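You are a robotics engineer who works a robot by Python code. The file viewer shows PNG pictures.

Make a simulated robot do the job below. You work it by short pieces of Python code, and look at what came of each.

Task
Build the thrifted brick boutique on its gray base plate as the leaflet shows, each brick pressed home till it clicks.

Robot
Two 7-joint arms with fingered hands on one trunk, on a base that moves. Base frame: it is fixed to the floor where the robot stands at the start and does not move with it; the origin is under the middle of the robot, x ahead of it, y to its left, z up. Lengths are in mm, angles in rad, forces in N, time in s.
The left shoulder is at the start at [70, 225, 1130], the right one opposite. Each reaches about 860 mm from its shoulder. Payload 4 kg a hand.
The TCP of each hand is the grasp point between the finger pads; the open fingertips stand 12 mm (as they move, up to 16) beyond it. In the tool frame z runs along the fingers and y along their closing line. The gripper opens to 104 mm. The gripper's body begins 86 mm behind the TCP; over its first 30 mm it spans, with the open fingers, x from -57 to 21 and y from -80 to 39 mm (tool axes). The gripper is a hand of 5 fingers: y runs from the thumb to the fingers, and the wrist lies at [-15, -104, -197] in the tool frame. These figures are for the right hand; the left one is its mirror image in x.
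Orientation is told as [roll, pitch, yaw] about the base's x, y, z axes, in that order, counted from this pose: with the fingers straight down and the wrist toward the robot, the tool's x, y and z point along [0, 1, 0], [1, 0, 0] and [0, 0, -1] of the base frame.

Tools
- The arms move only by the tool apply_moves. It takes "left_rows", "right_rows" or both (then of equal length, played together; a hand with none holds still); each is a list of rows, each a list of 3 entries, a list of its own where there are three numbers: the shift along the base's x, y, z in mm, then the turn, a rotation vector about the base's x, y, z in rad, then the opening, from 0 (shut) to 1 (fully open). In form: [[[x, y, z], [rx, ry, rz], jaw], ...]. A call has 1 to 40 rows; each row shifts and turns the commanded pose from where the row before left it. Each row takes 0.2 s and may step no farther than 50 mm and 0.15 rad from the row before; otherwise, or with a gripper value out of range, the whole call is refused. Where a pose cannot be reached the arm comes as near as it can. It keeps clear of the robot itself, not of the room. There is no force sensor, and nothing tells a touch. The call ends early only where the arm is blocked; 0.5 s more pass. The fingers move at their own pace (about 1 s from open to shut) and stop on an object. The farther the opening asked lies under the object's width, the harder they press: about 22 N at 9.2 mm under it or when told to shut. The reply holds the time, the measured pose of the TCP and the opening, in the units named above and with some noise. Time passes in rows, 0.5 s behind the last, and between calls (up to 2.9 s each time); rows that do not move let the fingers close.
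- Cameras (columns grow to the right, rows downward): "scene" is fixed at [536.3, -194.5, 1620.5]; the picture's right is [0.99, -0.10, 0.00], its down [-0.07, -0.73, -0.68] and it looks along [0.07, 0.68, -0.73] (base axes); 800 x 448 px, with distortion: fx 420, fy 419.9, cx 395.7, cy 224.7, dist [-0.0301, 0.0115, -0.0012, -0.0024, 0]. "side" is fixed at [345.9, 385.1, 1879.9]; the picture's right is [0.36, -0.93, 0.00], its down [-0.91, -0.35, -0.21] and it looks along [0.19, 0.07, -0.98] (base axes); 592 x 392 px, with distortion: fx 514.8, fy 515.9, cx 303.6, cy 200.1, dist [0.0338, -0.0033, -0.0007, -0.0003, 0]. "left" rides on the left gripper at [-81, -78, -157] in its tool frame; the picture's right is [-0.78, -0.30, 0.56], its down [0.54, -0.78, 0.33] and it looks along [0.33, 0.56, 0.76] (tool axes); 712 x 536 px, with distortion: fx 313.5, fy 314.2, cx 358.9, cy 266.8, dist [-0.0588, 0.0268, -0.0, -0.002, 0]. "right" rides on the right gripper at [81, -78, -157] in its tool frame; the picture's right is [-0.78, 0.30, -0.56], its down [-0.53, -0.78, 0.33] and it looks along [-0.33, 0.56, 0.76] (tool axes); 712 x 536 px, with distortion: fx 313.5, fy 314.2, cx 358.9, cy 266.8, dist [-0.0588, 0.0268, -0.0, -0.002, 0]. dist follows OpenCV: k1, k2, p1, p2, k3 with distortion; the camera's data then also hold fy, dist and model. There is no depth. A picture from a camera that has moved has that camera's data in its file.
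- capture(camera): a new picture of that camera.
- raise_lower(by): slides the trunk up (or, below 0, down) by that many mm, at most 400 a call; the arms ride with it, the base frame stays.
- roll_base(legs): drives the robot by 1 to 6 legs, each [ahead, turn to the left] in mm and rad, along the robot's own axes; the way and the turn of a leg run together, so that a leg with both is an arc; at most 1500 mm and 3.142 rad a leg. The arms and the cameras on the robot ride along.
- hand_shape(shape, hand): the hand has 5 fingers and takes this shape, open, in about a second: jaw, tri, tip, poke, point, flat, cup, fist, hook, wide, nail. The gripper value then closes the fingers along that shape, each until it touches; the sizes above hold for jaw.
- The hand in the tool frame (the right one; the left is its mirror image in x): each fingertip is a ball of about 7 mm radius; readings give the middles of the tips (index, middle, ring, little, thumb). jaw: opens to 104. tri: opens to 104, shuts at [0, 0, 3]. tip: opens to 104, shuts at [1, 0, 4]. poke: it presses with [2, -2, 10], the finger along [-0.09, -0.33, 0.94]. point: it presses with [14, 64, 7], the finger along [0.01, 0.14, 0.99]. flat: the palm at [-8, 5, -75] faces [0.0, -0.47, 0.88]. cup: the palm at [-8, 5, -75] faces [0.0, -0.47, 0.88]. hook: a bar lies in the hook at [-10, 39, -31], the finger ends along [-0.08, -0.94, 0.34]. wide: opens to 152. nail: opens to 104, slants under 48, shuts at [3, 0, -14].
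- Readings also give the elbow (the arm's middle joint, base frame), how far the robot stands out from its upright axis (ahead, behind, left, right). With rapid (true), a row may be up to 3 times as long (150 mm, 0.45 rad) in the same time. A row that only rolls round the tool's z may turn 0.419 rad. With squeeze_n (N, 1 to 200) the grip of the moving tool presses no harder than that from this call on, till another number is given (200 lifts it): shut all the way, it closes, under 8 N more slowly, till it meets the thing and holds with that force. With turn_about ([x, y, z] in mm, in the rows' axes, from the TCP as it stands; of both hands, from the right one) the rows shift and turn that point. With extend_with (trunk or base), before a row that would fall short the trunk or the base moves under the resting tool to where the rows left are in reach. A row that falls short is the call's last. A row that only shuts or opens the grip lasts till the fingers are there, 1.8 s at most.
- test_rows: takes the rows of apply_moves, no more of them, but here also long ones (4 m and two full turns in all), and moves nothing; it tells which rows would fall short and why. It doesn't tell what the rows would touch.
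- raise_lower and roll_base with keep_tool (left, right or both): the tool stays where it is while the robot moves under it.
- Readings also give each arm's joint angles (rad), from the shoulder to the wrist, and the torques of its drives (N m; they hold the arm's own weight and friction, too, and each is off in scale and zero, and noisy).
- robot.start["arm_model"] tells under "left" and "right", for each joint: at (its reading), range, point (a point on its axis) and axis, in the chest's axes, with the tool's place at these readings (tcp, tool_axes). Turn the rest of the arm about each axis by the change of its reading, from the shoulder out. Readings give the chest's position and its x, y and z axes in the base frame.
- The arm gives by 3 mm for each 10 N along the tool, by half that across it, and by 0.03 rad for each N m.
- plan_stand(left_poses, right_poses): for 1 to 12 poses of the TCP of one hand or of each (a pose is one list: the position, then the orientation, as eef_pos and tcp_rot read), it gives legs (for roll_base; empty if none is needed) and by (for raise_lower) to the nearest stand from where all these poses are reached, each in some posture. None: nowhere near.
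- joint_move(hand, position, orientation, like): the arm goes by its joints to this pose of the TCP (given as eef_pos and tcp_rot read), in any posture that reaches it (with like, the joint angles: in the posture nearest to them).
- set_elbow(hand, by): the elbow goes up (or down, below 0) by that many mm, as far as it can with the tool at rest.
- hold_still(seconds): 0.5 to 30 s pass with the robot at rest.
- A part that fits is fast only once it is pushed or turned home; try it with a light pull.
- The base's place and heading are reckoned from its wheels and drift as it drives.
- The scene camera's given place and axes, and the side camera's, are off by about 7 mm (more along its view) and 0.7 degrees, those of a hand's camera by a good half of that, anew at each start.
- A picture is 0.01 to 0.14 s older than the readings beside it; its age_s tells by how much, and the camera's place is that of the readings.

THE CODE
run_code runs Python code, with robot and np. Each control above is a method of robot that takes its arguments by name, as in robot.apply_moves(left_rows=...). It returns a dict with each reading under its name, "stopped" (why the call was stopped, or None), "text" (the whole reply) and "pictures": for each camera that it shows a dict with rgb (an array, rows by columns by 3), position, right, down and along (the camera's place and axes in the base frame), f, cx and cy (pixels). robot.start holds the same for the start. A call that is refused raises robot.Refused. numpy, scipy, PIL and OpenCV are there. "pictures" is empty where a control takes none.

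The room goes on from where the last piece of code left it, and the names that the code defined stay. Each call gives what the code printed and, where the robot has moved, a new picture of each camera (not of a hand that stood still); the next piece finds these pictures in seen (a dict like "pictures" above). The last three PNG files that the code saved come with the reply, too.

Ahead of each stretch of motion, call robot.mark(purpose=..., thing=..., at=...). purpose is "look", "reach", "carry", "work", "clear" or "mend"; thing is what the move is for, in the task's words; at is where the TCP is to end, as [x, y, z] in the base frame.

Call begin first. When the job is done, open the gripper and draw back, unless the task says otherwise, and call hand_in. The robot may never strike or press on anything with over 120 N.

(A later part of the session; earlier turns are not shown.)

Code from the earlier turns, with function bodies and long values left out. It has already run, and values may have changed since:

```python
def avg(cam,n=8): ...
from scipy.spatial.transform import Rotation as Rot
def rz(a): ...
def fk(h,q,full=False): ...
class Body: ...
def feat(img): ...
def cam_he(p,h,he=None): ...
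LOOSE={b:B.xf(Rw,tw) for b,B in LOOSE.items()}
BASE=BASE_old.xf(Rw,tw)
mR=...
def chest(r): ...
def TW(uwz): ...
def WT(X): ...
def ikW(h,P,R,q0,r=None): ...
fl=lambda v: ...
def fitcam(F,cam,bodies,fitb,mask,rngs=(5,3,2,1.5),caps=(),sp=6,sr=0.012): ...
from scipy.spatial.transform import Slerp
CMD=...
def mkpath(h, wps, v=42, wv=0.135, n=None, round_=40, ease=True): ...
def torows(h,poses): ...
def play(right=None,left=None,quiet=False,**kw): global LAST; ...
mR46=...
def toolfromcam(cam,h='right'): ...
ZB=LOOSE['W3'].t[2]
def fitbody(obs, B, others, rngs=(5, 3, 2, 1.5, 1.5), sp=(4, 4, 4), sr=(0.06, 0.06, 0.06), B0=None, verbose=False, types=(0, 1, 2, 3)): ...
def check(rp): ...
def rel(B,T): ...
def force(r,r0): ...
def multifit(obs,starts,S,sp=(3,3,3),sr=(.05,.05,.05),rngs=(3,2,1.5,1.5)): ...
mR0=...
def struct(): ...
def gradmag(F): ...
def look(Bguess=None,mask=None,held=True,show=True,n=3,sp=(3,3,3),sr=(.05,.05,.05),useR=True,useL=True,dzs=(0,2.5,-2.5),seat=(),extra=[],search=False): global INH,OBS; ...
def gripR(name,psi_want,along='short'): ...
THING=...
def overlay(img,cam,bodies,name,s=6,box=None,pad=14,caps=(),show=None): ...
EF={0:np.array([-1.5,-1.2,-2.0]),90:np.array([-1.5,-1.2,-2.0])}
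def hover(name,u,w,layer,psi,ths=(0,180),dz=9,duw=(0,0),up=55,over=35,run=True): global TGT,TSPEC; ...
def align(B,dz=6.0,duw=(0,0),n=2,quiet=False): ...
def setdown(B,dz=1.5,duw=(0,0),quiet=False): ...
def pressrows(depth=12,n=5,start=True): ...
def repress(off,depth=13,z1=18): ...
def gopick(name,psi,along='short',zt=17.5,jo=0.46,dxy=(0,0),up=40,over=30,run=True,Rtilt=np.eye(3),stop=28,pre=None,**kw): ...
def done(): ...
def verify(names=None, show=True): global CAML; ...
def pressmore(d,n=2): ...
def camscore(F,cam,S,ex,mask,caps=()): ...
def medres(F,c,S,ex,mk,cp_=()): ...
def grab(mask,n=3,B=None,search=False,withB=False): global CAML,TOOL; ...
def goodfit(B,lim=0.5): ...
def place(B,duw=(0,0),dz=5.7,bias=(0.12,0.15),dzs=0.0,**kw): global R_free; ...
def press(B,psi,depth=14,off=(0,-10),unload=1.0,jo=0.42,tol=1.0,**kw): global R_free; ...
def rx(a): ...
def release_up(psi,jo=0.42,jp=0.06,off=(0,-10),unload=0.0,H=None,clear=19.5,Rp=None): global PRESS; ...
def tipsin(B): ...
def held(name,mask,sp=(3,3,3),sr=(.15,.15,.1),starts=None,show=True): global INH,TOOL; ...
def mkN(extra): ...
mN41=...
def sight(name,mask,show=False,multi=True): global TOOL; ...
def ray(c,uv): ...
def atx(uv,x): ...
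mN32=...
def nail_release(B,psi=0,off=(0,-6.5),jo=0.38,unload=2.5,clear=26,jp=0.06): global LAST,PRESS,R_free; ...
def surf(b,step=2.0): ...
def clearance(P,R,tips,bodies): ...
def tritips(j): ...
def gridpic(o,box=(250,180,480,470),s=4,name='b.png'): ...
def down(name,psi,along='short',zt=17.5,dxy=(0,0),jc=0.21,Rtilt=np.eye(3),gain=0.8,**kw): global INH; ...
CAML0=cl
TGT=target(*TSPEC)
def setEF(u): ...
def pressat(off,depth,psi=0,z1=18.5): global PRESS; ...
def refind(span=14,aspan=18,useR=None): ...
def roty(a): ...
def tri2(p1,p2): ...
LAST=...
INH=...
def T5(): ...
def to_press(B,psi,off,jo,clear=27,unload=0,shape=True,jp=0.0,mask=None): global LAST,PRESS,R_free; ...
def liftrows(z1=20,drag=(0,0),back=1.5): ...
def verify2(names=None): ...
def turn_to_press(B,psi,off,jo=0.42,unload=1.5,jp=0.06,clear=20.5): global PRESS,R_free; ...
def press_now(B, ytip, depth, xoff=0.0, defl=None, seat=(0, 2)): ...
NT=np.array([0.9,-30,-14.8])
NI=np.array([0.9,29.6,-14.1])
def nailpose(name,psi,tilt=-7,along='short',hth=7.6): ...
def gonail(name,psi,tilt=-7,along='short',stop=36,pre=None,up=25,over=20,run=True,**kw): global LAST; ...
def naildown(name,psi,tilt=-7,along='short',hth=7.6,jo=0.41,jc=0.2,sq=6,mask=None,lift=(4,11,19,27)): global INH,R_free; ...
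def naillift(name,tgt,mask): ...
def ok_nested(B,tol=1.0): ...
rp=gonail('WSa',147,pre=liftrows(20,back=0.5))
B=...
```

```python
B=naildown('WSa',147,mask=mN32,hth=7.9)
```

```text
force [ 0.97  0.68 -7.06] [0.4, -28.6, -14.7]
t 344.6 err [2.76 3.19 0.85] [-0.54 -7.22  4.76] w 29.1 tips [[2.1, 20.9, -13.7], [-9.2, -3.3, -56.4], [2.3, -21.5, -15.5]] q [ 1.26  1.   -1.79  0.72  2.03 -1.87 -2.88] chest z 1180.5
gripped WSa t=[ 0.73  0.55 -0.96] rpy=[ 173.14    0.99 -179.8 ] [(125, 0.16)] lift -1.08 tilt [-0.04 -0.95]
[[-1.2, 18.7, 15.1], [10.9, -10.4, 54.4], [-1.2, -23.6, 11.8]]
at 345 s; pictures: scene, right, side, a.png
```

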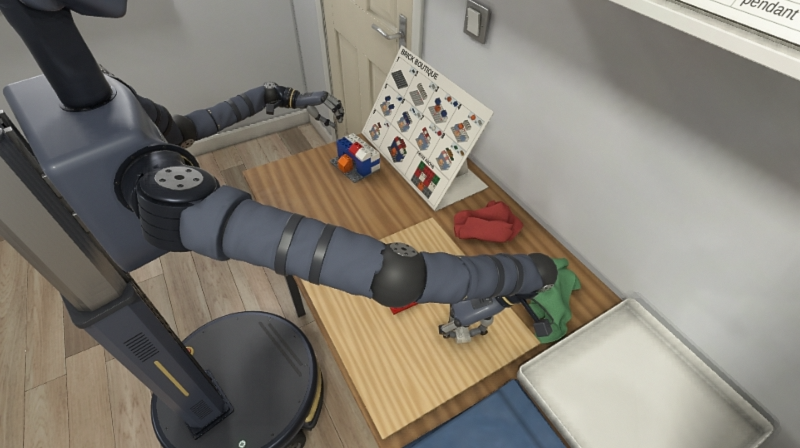

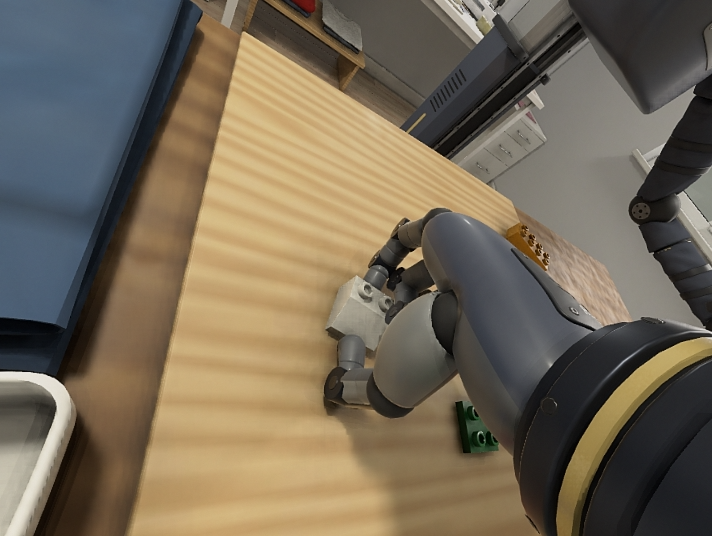

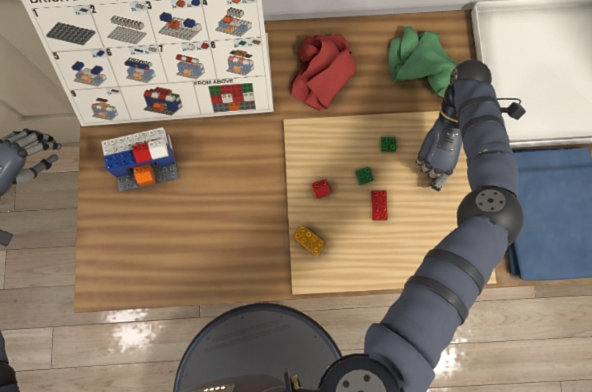

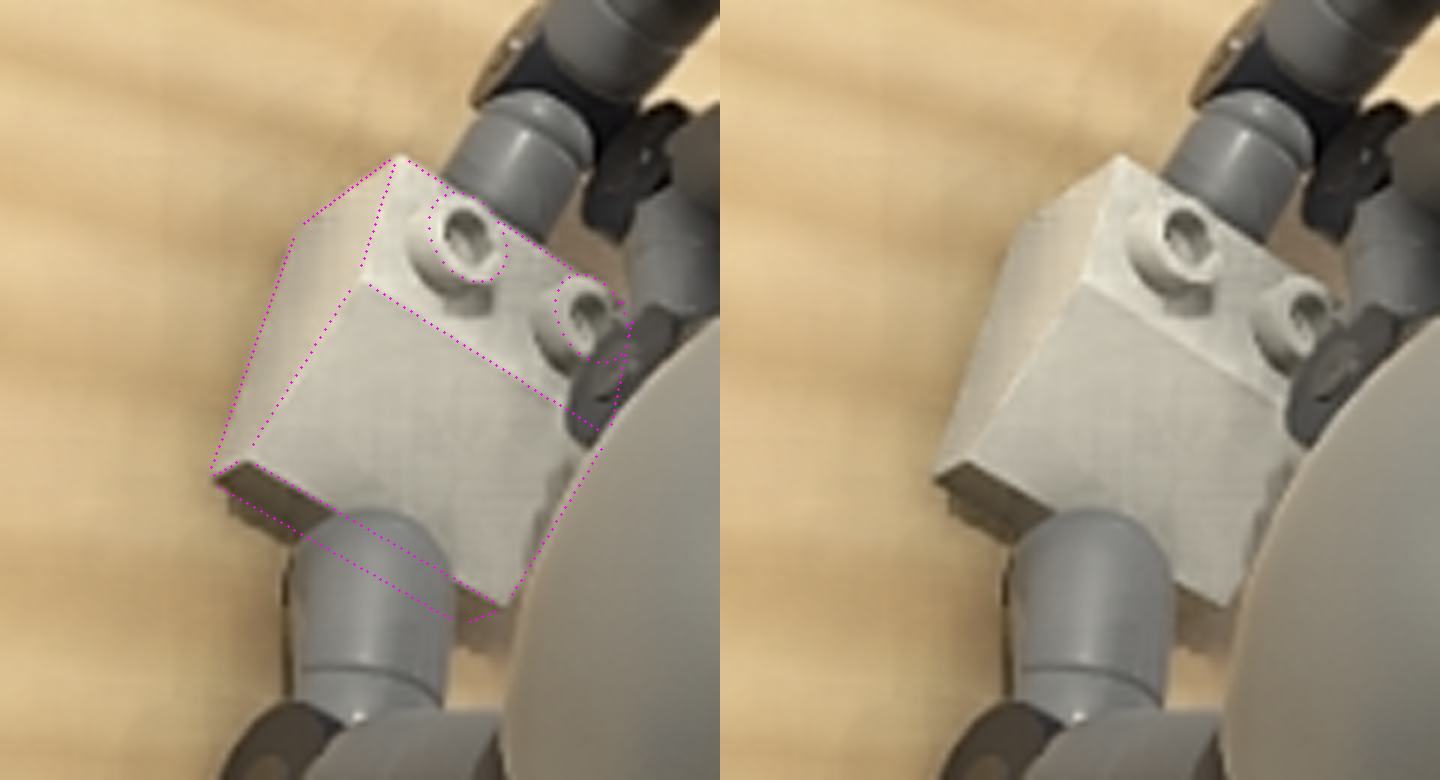

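```python
B=naillift('WSa',(-16,0,3,0),mN32); MASK=mN32
if B.t[2]-ZB>18 and abs(B.ang()[0])<9 and goodfit(B):
    INH.t=INH.t+np.array([0.9,-0.6,-1.2]); EF[0]=np.array([1.3,1.4,-1.7])
    rp=hover('WSa',-16,0,3,0,ths=(0,),dz=9,duw=(-5,0),up=40,over=38)
    R_free=LAST; B=look(); print(tipsin(B))
```

```text
t 346.2 err [ 2.16  1.79 -1.35] [ 0.2  -3.17  6.64] w 27.7 tips [[2.1, 20.9, -13.7], [-9.6, -2.3, -58.5], [2.3, -21.5, -15.5]] q [ 1.31  1.04 -1.77  0.8   2.01 -1.91 -2.83] chest z 1180.0
held WSa t=[0.74 0.74 0.1 ] rpy=[178.33  -0.65 178.72] [(120, 0.11)] lift 23.36 tilt [5.22 0.65] tips [[-1.1, 19.8, 14.4], [9.6, -5.0, 58.6], [-2.2, -22.6, 14.9]]
('WSa', -16, 0, 3, 0) rot from nominal 2.2 rows 24
t 351.4 err [ 0.41  1.55 -0.21] [1.66 4.1  5.87] w 27.3 tips [[2.0, 20.2, -13.5], [-9.6, -2.3, -58.5], [1.6, -20.9, -15.7]] q [ 1.48  0.03 -1.81  1.38  0.83 -1.27  1.6 ] chest z 1180.6
plate moved [0.95 0.49] -0.06 fitR (1175, 0.3) fitL (1477, 0.37)
WSa off uwz [-6.57 -1.25  9.01] rot [0.51 1.9  0.34] fit [(117, 0.12), (189, 0.29)] | tool-cmd [ 0.43  1.26 -2.41] [-0.1   0.14  0.34] inh [ 1.37 -0.43 -1.83] [178.94  -2.41 178.82]
[[-0.7, 20.4, 12.0], [8.5, -3.1, 57.0], [-1.2, -20.7, 13.5]]
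at 351 s; pictures: scene, right, side, a.png
```

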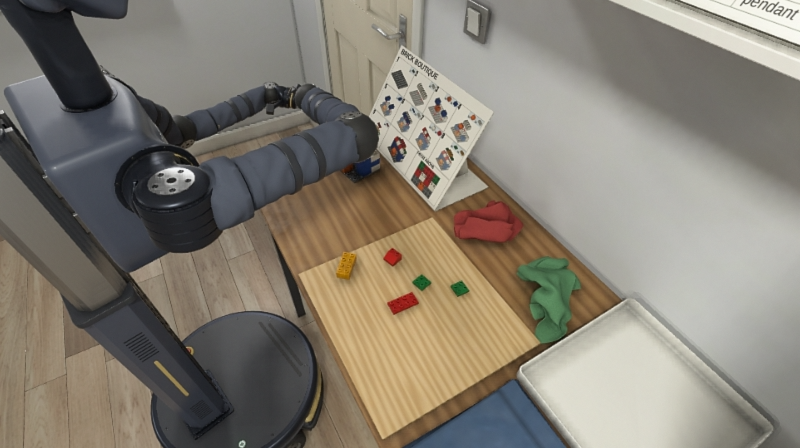

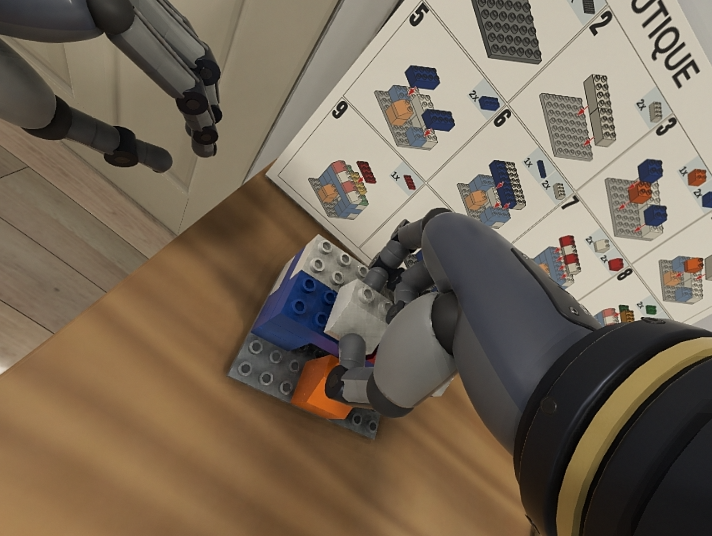

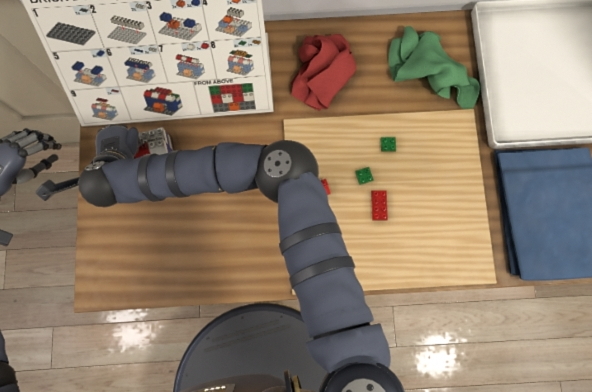

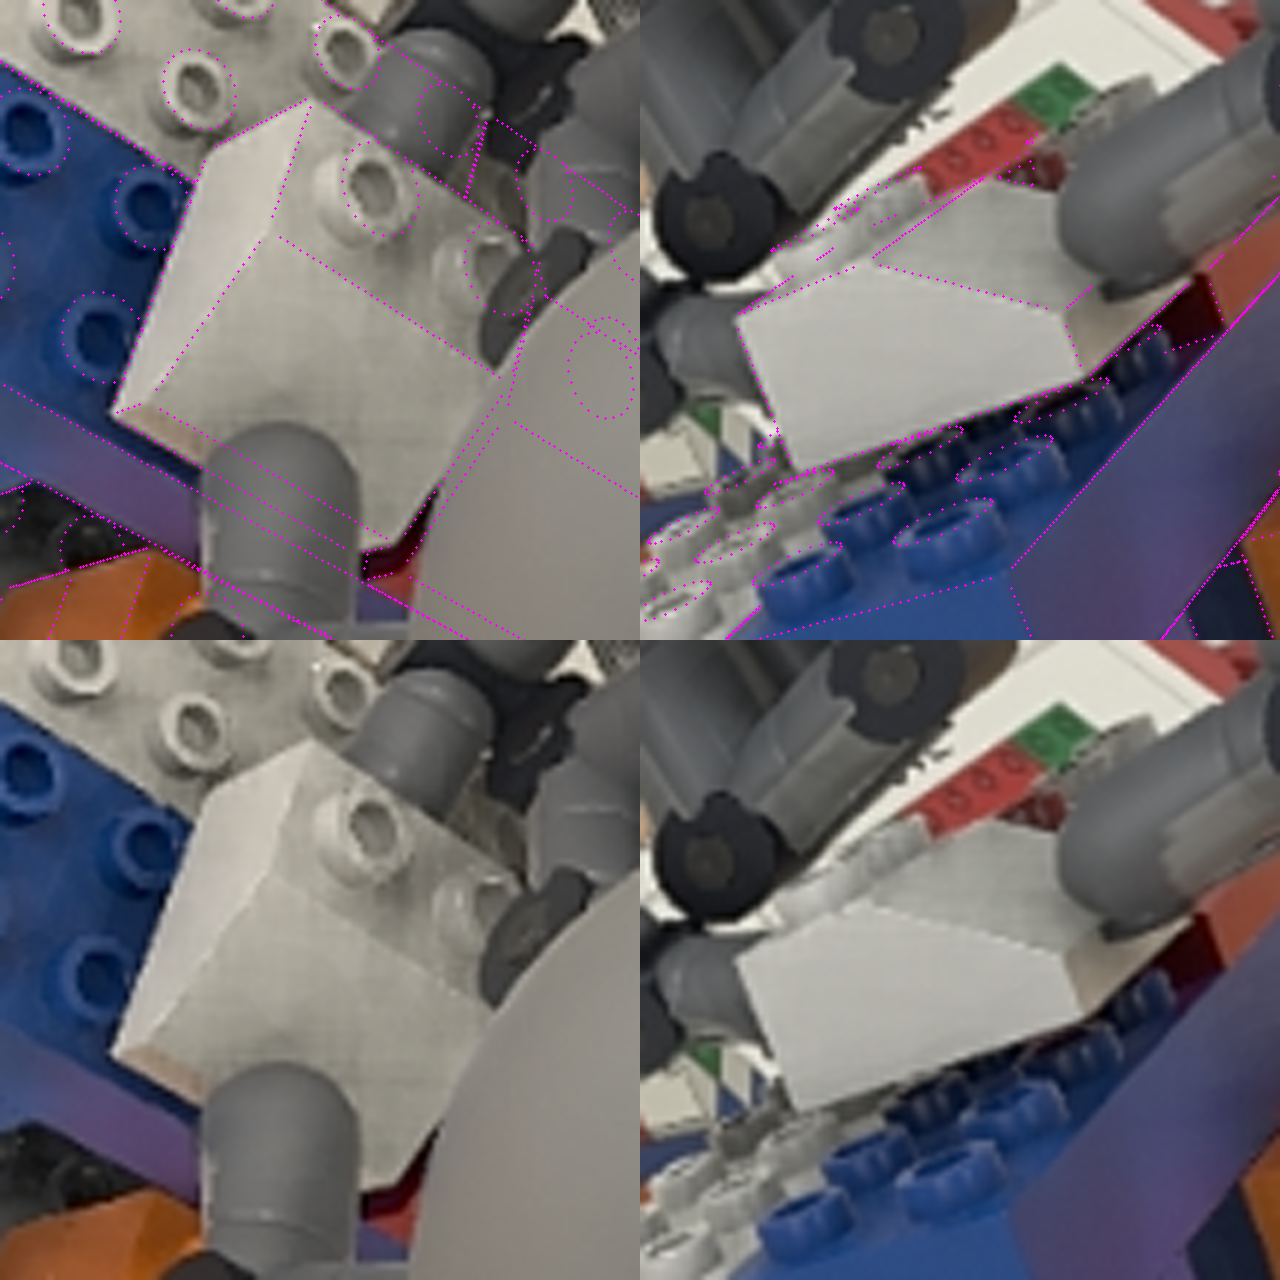

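```python
align(B,6.2,(-0.2,0.2),n=3,quiet=True); R_free=LAST; B=look(show=False); d,a=rel(B,TGT)
if np.abs(d[:2]).max()<1.8 and goodfit(B):
    setdown(B,1.8,(0.05,0.1)); print('force',force(LAST,R_free)); B=look(seat=(4,))
```

```text
plate moved [-0.25 -0.07] 0.03 fitR (1201, 0.32) fitL (1457, 0.37)
WSa off uwz [-0.15  0.45  6.21] rot [-0.05  0.27 -0.06] fit [(117, 0.13), (184, 0.24)] | tool-cmd [ 0.17  1.44 -2.16] [0.1  0.16 0.36] inh [ 1.33 -0.43 -1.59] [178.69  -2.66 178.87]
t 353.2 err [0.76 0.6  0.16] [ 3.64 -2.07 10.77] w 27.6 tips [[2.0, 20.2, -13.5], [-9.6, -2.3, -58.5], [1.5, -21.1, -16.3]] q [ 1.5   0.02 -1.84  1.36  0.85 -1.28  1.59] chest z 1176.9
force [-0.6   0.85 -3.46]
plate moved [-0.59 -0.25] 0.21 fitR (1177, 0.29) fitL (1441, 0.37)
WSa off uwz [0.17 0.16 3.44] rot [ 0.81 -0.07  0.18] fit [(112, 0.13), (183, 0.35)] | tool-cmd [-0.45  0.98 -0.87] [0.4  0.01 0.7 ] inh [ 1.16 -0.19 -1.92] [179.19  -2.73 178.84]
at 353 s; pictures: scene, right, side, a.png
```

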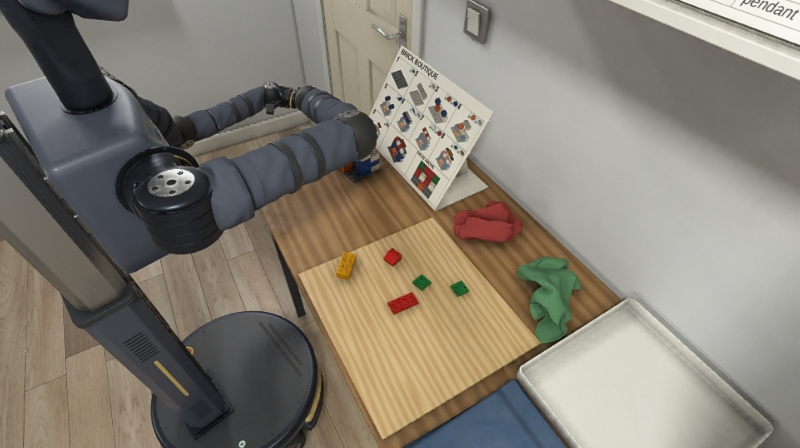

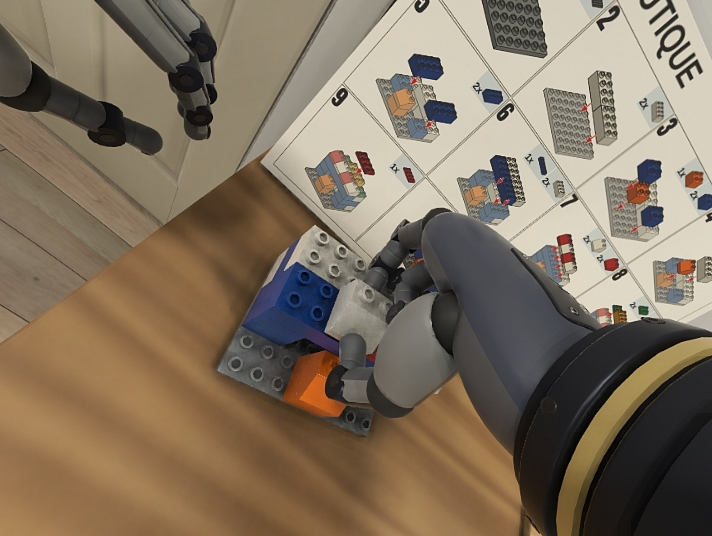

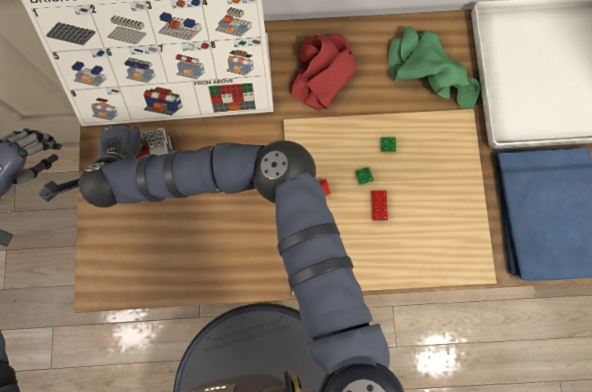

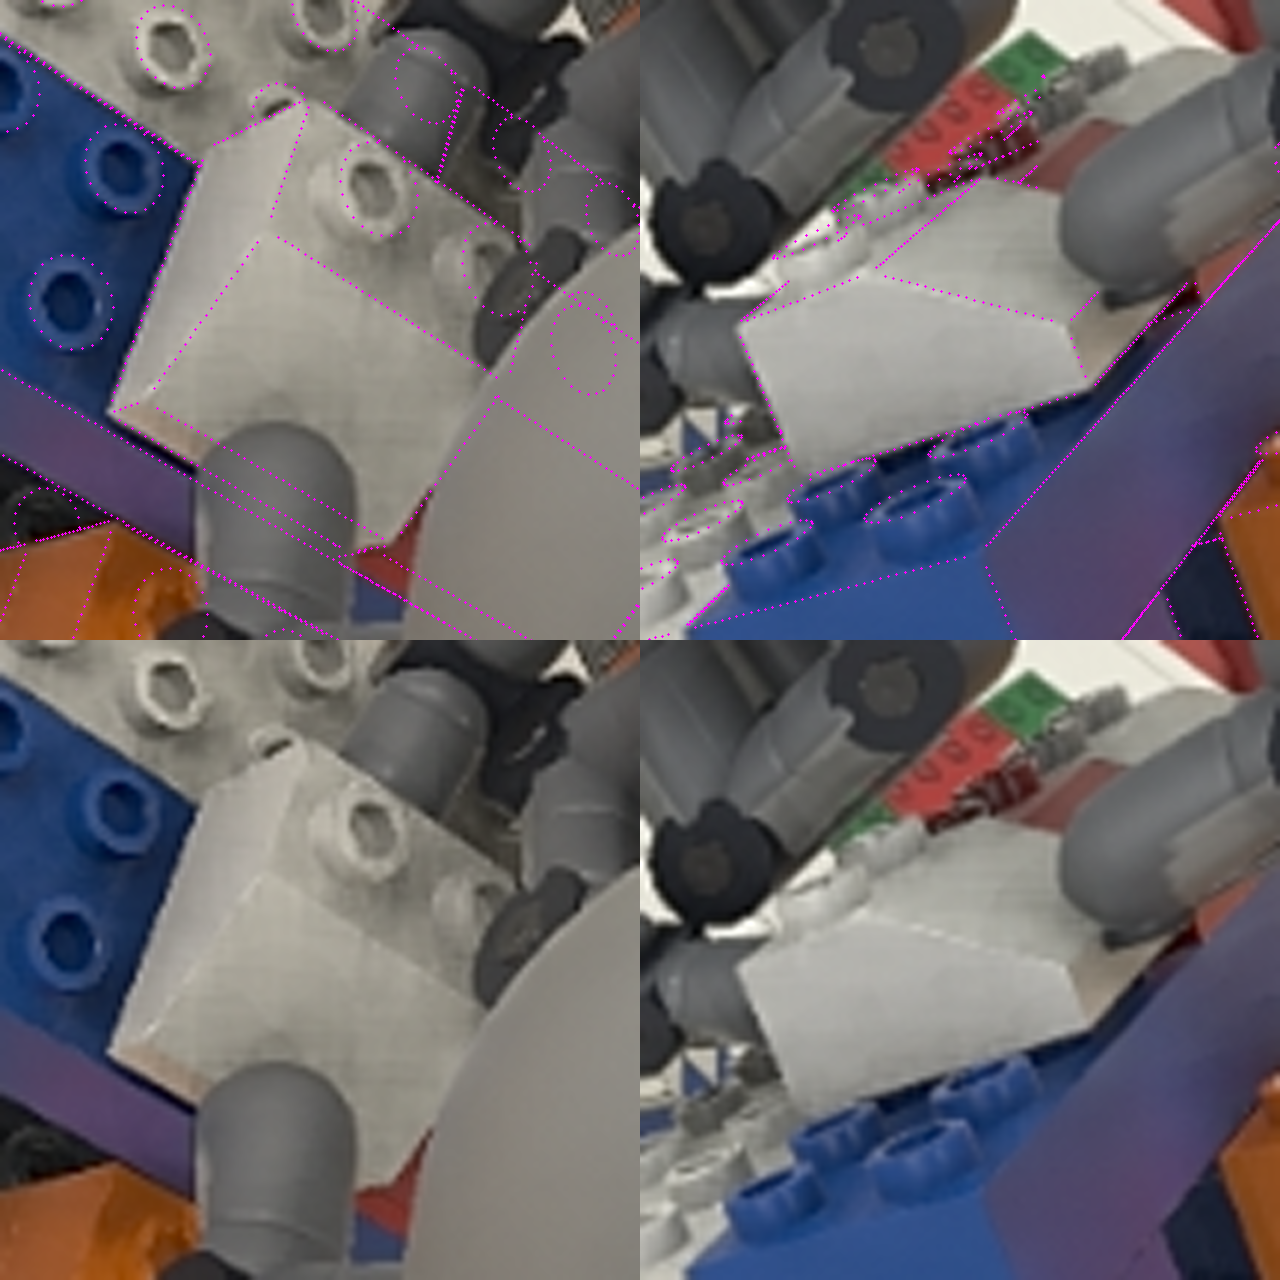

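```python
B=nail_release(B,off=(0,-4.5),unload=1.8,jo=0.38); print(tipsin(TGT))
if ok_nested(B): B=press_now(B,6.0,16.5,defl=(-0.28,0.08))
```

```text
t 358.2 err [2.42 1.15 0.01] [-4.04 -2.95  4.27] w 10.8 tips [[9.0, 10.9, 3.7], [-8.5, 12.0, 4.2], [-0.2, -15.4, 3.7]] q [ 1.55  0.07 -1.77  1.43  0.92 -1.29  1.54] chest z 1177.5
(searched)
plate moved [ 0.04 -2.92] 0.77 fitR (1590, 0.29) fitL (1536, 0.36)
WSa off uwz [ 0.77 -0.03  3.88] rot [-1.24 -3.71  0.6 ] fit [(81, 0.76), (106, 0.84)] | tool-cmd [ 1.19  2.1  -1.58] [ 0.05 -0.33  0.32]
[[-9.1, 10.3, 39.7], [8.4, 11.3, 39.3], [-0.1, -16.0, 39.7]]
at 358 s; pictures: scene, right, side, a.png
```

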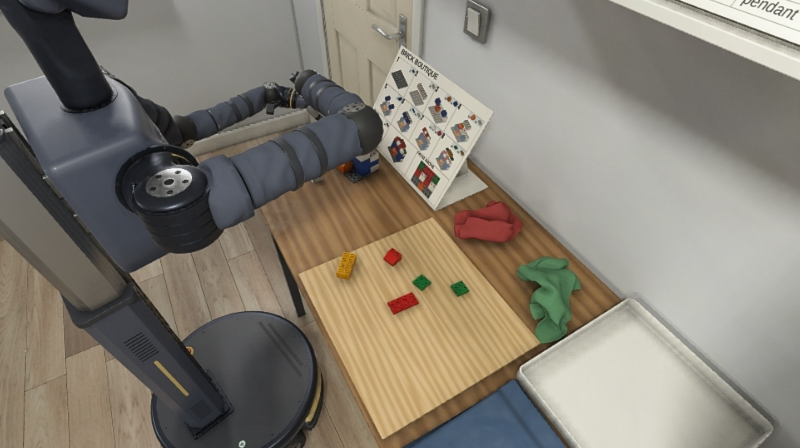

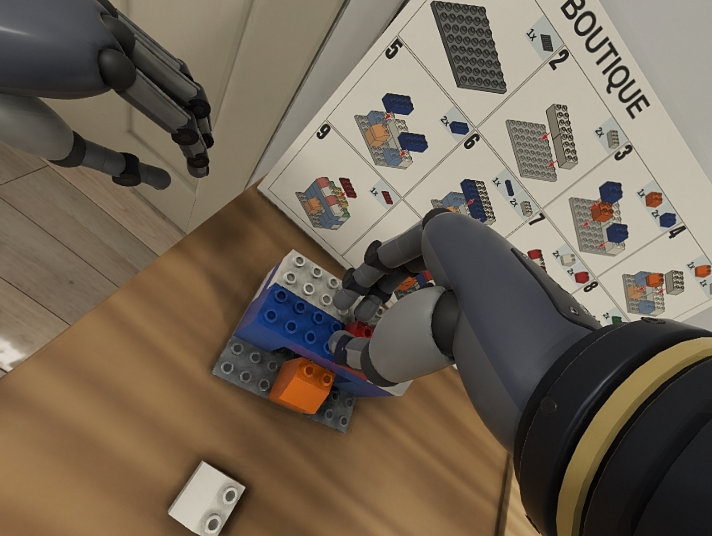

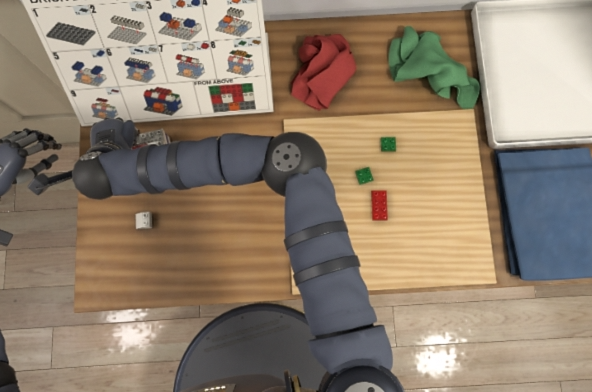

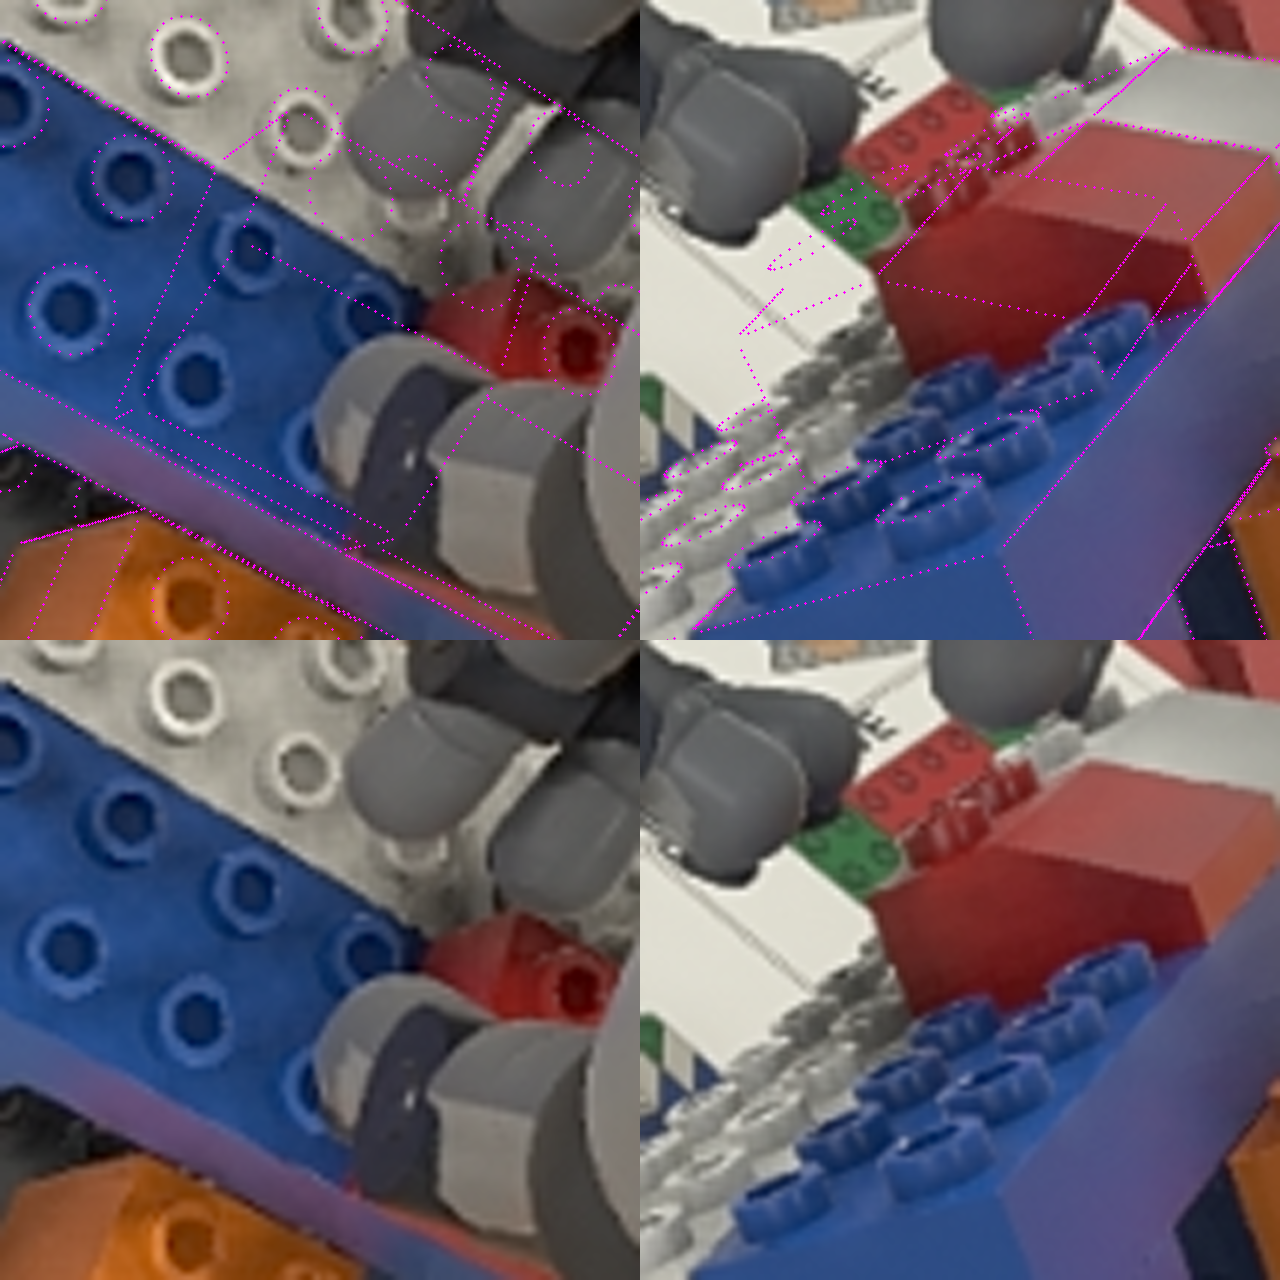

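```python
o=avg('right',4); F=feat(o['f32']); S=struct(); cam=fitcam(F,cam_he(o,'right'),S,S,mR0,(3,2,1.5),sp=2,sr=0.005); ZT=BASE.t[2]
def onz(cam,uv,z):
    d=ray(cam,uv); return cam.C+d*(z-cam.C[2])/d[2]
s1=onz(cam,(230,495),ZT+23.7); s2=onz(cam,(213,523),ZT+23.7); print(WT(s1),WT(s2),np.linalg.norm(s1-s2))
ex=(s2-s1)/np.linalg.norm(s2-s1); ey=np.cross([0,0,1],ex); c0=(s1+s2)/2-8*ey; c0[2]=ZT
B=Body('WSa',np.c_[ex,ey,[0,0,1]],c0); B=fitbody([(F,cam,mR0,())],B,S,rngs=(4,3,2,1.5),sp=(3,3,.01),sr=(1e-4,1e-4,.1)); print(B,B.q,WT(B.t),'theta',B.ang()[2]-BASE.ang()[2])
overlay(o['rgb'],cam,[B],'b.png',6,(150,440,270,536))
LOOSE['WSa']=B
print(LAST["right joints allow a turn about the tool's z of"]); print([ (j['range']) for j in robot.start['arm_model']['right']['joints']] if 'joints' in robot.start['arm_model']['right'] else robot.start['arm_model']['right'].keys())
```

```text
[ -16.94 -112.29  821.39] [ -19.73 -127.9   821.39] 15.860797821461423
WSa t=[392.64 768.1  797.69] rpy=[   0.     -0.   -153.02] [(230, 0.19)] [ -25.97 -119.17  797.69] theta -99.75712187386176
[1.047, -2.269]
dict_keys(['at', 'range', 'point', 'axis', 'slides', 'tcp', 'tool_axes'])
at 358 s; pictures: b.png
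```

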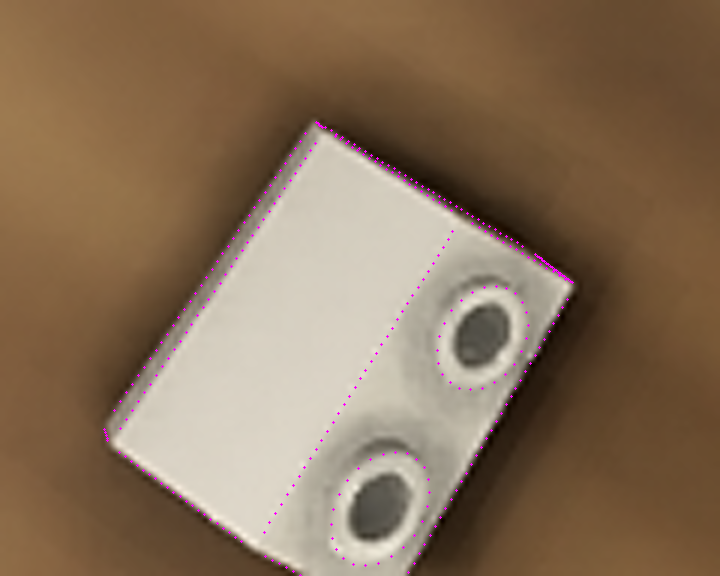

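```python
print(robot.start['arm_model']['right']['range'])
def nailpose(name,psi,tilt=-7,along='short',hth=7.6):
    B=LOOSE[name]; Rg,ps=gripR(name,psi,along); Rt_=Rg@rx(tilt); Pg=B.t-Rt_@((NT+NI)/2+[0.3,0.3,0]); Pg[2]=B.t[2]+hth-(Rt_@NT)[2]; return Pg,Rt_,ps
Pg,Rt_,ps=nailpose('WSa',-100); P,R,j=CMD['right']; sl=Slerp([0,1],Rot.from_matrix([R,Rt_]))
rp=mkpath('right',[(np.r_[Pg[:2],P[2]-5],sl(0.8).as_matrix(),0.85),(Pg+[0,0,36],Rt_,0.85),(Pg,Rt_,0.85)])
print(len(rp),robot.test_rows(right_rows=torows('right',rp))['text'][:900])
q=np.array(LAST['right_joint angles'])
for i,(P,R,j) in enumerate(rp):
    r=ikW('right',P,R,q); q=r[0] if isinstance(r,tuple) else r
    if i%3==0 or i==len(rp)-1:
        c_,Rc=chest(LAST); p,R_,pts,_=fk('right',q,True); print(i,np.round(q,2),'err',np.linalg.norm(Rc@p+c_-P).round(1),'wrist',WT(Rc@pts[5]+c_).round(),'elbow',WT(Rc@pts[3]+c_).round(),'cam',WT(P+R@[81,-78,-157]).round())
print('left tcp',WT(CMD['left'][0]),'left cam',WT(CAML0.C),'left elbow',WT(LAST['left_elbow']))
```

```text
[[-1.15192, 2.96706], [-0.40143, 2.56563], [-2.56563, 2.56563], [0.03491, 2.51327], [-2.86234, 2.86234], [-2.00713, 2.00713], [-3.00197, 3.00197]]
16 right hand would fall short: row 12, 13, 14, 15, 16 (row 12: the arm would meet the robot's body; short by 12.0 mm and 0.087 rad; no clear posture reaches the last pose from here; it does with the tool turned by [0.227, 0.122, 0.0] rad about the base axes; with extend_with the robot looks for a place from which the rows are in reach)
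right fingertips at the last pose, as now bent (base frame): [[406.0, 761.0, 791.0], [391.0, 752.0, 791.0], [364.0, 768.0, 848.0], [354.0, 765.0, 854.0], [386.0, 780.0, 788.0]]
0 [ 1.5   0.06 -1.72  1.44  0.87 -1.4   1.6 ] err 0.1 wrist [ -12. -115. 1104.] elbow [ 286. -186. 1153.] cam [-106.  -80. 1063.]
3 [ 1.61 -0.1  -1.86  1.4   1.05 -1.59  2.03] err 0.1 wrist [ -59. -145. 1100.] elbow [ 236. -190. 1185.] cam [-132.  -77. 1058.]
6 [ 1.67 -0.25 -1.96  1.28  1.31 -1.73  2.37] err 0.1 wrist [-102. -158. 1095.] elbow [ 187. -203. 1201.] cam [-143.  -68. 1054.]
9 [ 1.68 -0.38 -2.02  1.12  1.58 -1.85  2.66] err 0.1 wrist [-134. -157. 1090.] elbow [ 149. -218. 1202.] cam [-138.  -58. 1050.]
12 [ 1.5  -0.4  -2.04  0.84  1.64 -1.95  2.88] err 33.4 wrist [-125. -104. 1041.] elbow [ 142. -222. 1148.] cam [-117.  -35. 1005.]
15 [ 1.24 -0.4  -1.92  0.55  1.37 -1.98  2.87] err 73.1 wrist [-92. -69. 962.] elbow [ 142. -239. 1074.] cam [-106.  -24.  941.]
left tcp [-166.27   62.53  846.96] left cam [-240.39  -96.81  920.57] left elbow [-312.76 -365.87  930.2 ]
at 358 s; pictures: scene, side
```

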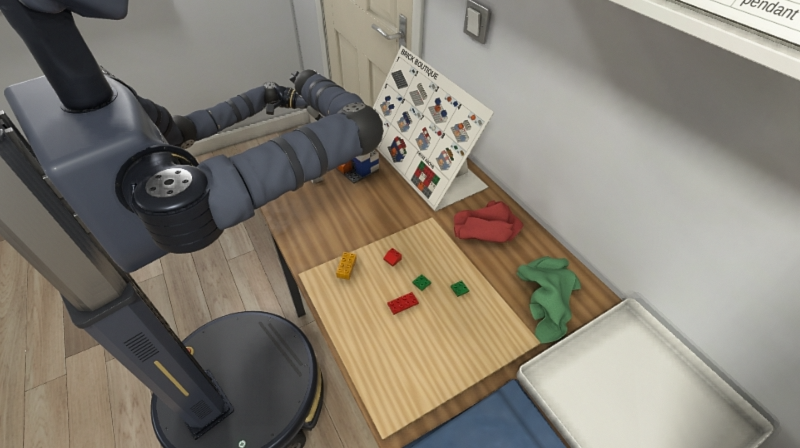

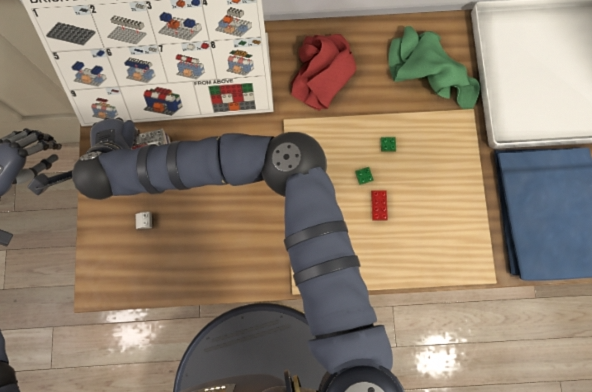

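```python
B=LOOSE['WSa']; Rg,ps=gripR('WSa',-10,'long'); Pg=B.t+[0,0,16.5]+Rg@[-4.0,0,0]; P,R,j=CMD['right']
rp=mkpath('right',[(np.r_[(P*.25+Pg*.75)[:2],P[2]+2],Rg,0.40),(Pg+[0,0,60],Rg,0.46),(Pg+[0,0,28],Rg,0.46)],v=32,round_=25)
print(ps,len(rp),[clearance(p,r_,tritips(j_),struct()) for p,r_,j_ in rp])
if check(rp):
    robot.mark(purpose='mend',thing=THING['WSa'],at=fl(Pg)); play(right=rp)
    verify2(['WSb','RSb'])
    o=avg('right',3); F=feat(o['f32']); S=struct(); cam=fitcam(F,cam_he(o,'right'),S+[B],S,mR46,(4,3,2,1.5),sp=2,sr=0.005); TOOL=toolfromcam(cam)
    B2=multifit([(F,cam,mR46,())],[B]+[B.moved(np.array([dx,dy,0.]),[0,0,0]) for dx,dy in ((2,0),(-2,0),(0,2),(0,-2))],S,sp=(3,3,.01),sr=(1e-4,1e-4,.05)); print(B2.t-B.t,B2.ang()-B.ang(),B2.q,TOOL[0]-CMD['right'][0]); LOOSE['WSa']=B2
    overlay(o['rgb'],cam,S+[B2],'a.png',4,(230,170,480,440))
```

```text
-9.757121873861763 7 [[], [], [], [], [], [], []]
t 360.1 err [ 0.95  0.76 -0.19] [-1.39  4.9   7.19] w 46.1 tips [[8.1, 31.1, 3.9], [-9.2, 32.0, 4.1], [1.0, -32.7, 3.4]] q [ 1.43  0.01 -1.88  1.71  0.79 -1.54  2.01] chest z 1180.6
moved [ 0.4  -0.02] -0.06 (1844, 0.36) drift [4.91 0.52] 9.5
verify WSb dz 0.07 tilt [ 0.3  -0.34] [(158, 0.29)] plate moved [0. 0.] -0.0
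verify RSb dz 0.15 tilt [ 0.01 -0.19] [(203, 0.29)] plate moved [0. 0.] -0.0
[ 0.36 -0.28 -0.  ] [-0.    0.    0.31] [(228, 0.16)] [ 0.79 -0.92 -1.7 ]
at 360 s; pictures: scene, right, side, v.png, a.png
```

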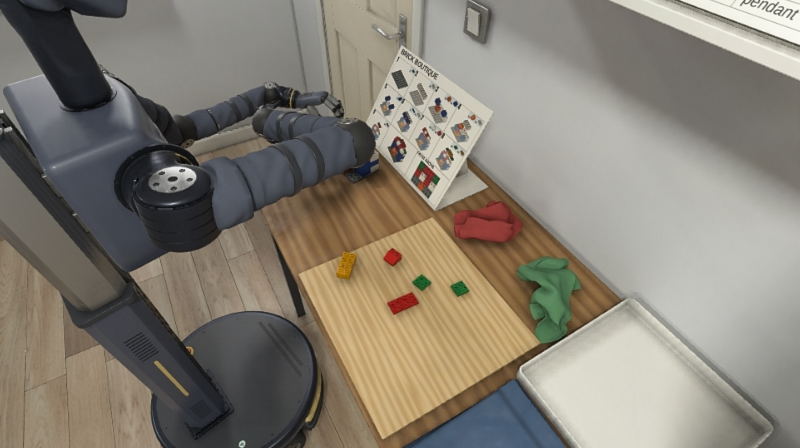

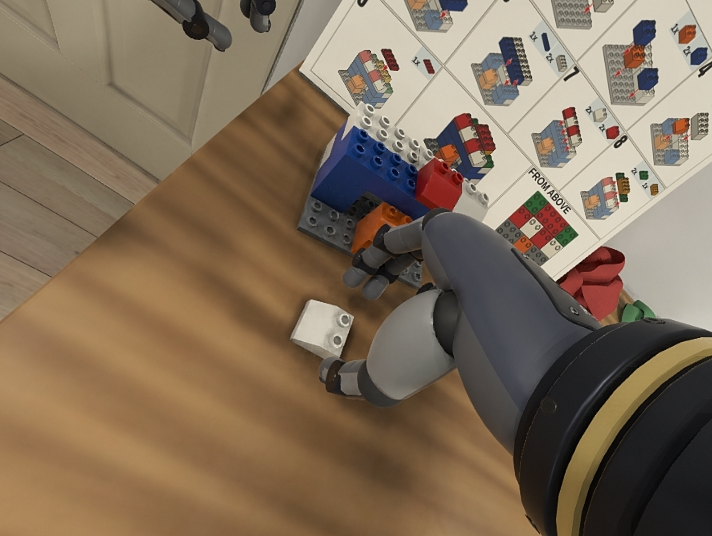

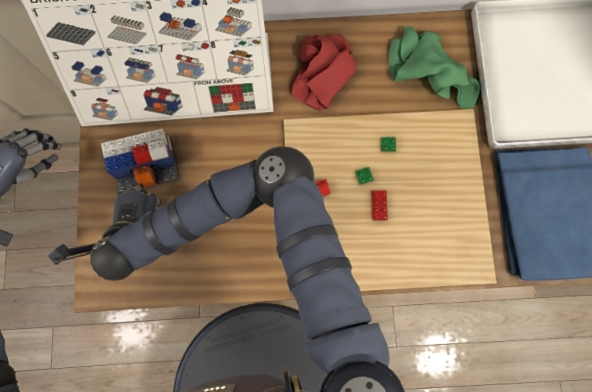

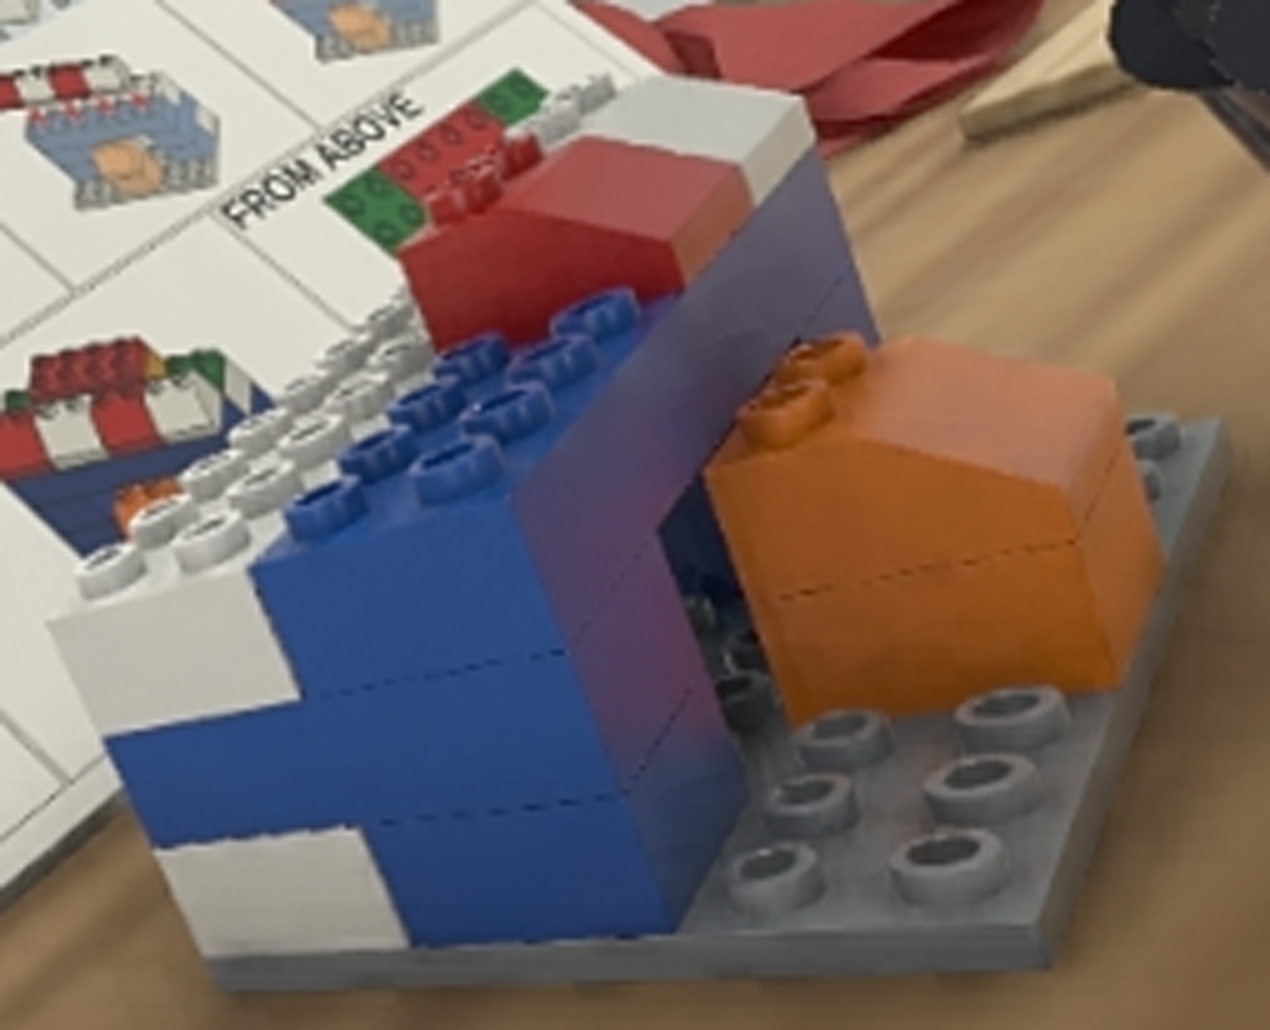

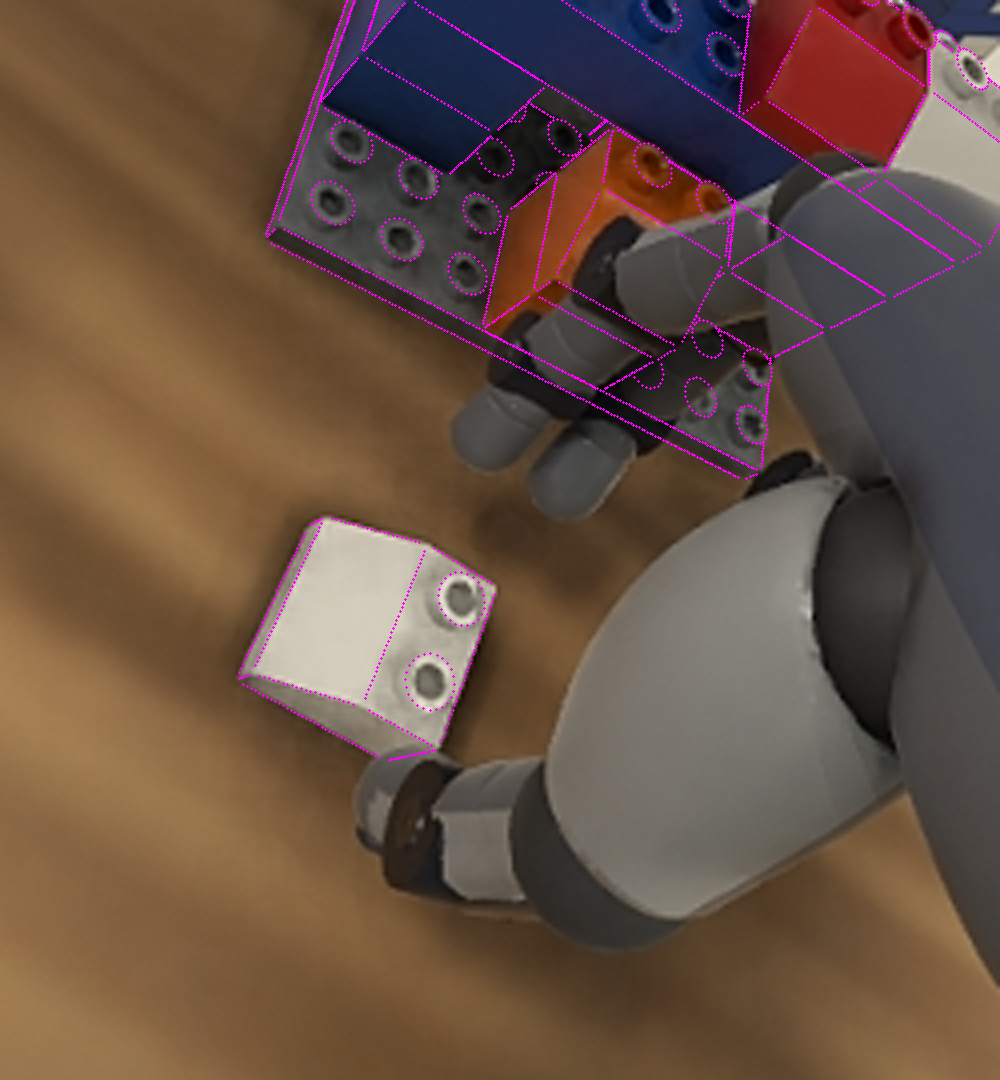

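```python
down('WSa',-10,along='long',zt=16.5,dxy=(-4.0,0),jc=0.22); print(LAST['right_gripper_width'])
P,R,j=CMD['right']; dR=rz(np.radians(88)); R2=dR@R; P2=np.r_[TW((30,-138,0))[:2],P[2]]
rp=[(P+[0,0,3],R,j)]; sv=list(CMD['right']); CMD['right']=list(rp[-1])
rp+=mkpath('right',[(P+[0,0,9],rz(np.radians(5))@R,j),(P2+[0,0,9],rz(np.radians(84))@R,j),(P2+[0,0,2],R2,j)],round_=6)+[(P2+[0,0,0.6],R2,j)]; CMD['right']=sv
rp+=[(P2+[0,0,0.6],R2,0.46)]
print(len(rp),[c_ for c_ in (clearance(p,r_,tritips(j_),struct()) for p,r_,j_ in rp) if c_])
if 22<LAST['right_gripper_width']<33 and check(rp):
    robot.mark(purpose='mend',thing=THING['WSa'],at=fl(P2)); play(right=rp)
    B=LOOSE['WSa']; B=B.xf(dR,P2-dR@P); LOOSE['WSa']=B
    def sightT(name,mask,show=True):
        global TOOL
        B=LOOSE[name]; o=avg('right',3); F=feat(o['f32']); S=struct(); cam=fitcam(F,cam_he(o,'right'),S+[B],S,mask,(4,3,2,1.5),sp=2,sr=0.005); TOOL=toolfromcam(cam)
        B2=multifit([(F,cam,mask,())],[B]+[B.moved(np.array([dx,dy,0.]),[0,0,0]) for dx,dy in ((2,0),(-2,0),(0,2),(0,-2))],S,sp=(3,3,.01),sr=(1e-4,1e-4,.05)); print(B2.t-B.t,B2.ang()-B.ang(),B2.q,TOOL[0]-CMD['right'][0],WT(B2.t),B2.ang()[2]-BASE.ang()[2]); LOOSE[name]=B2
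        if show: overlay(o['rgb'],cam,S+[B2],'a.png',4,(230,170,480,440))
        return B2
    B=sightT('WSa',mR46)
```

```text
t 362.4 err [ 1.4   0.99 -0.55] [-1.41  4.9   1.83] w 28.6 tips [[8.8, 22.6, 3.6], [-8.5, 21.8, 3.4], [2.0, -19.3, 1.8]] q [ 1.38  0.01 -1.91  1.67  0.74 -1.51  2.02] chest z 1180.6
28.6
16 []
t 366.9 err [0.36 1.15 0.15] [-1.81 -0.86  0.94] w 47.6 tips [[8.7, 31.1, 3.9], [-7.3, 31.2, 3.6], [-0.7, -30.4, 3.3]] q [ 1.85  0.15 -2.5   1.77  1.08 -0.02  0.71] chest z 1178.6
[-0.44  0.45 -0.  ] [-0.   -0.    0.93] [(229, 0.16)] [ 2.09 -0.34 -1.19] [  28.55 -141.04  797.69] -10.468208358527079
at 367 s; pictures: scene, right, side, a.png
```

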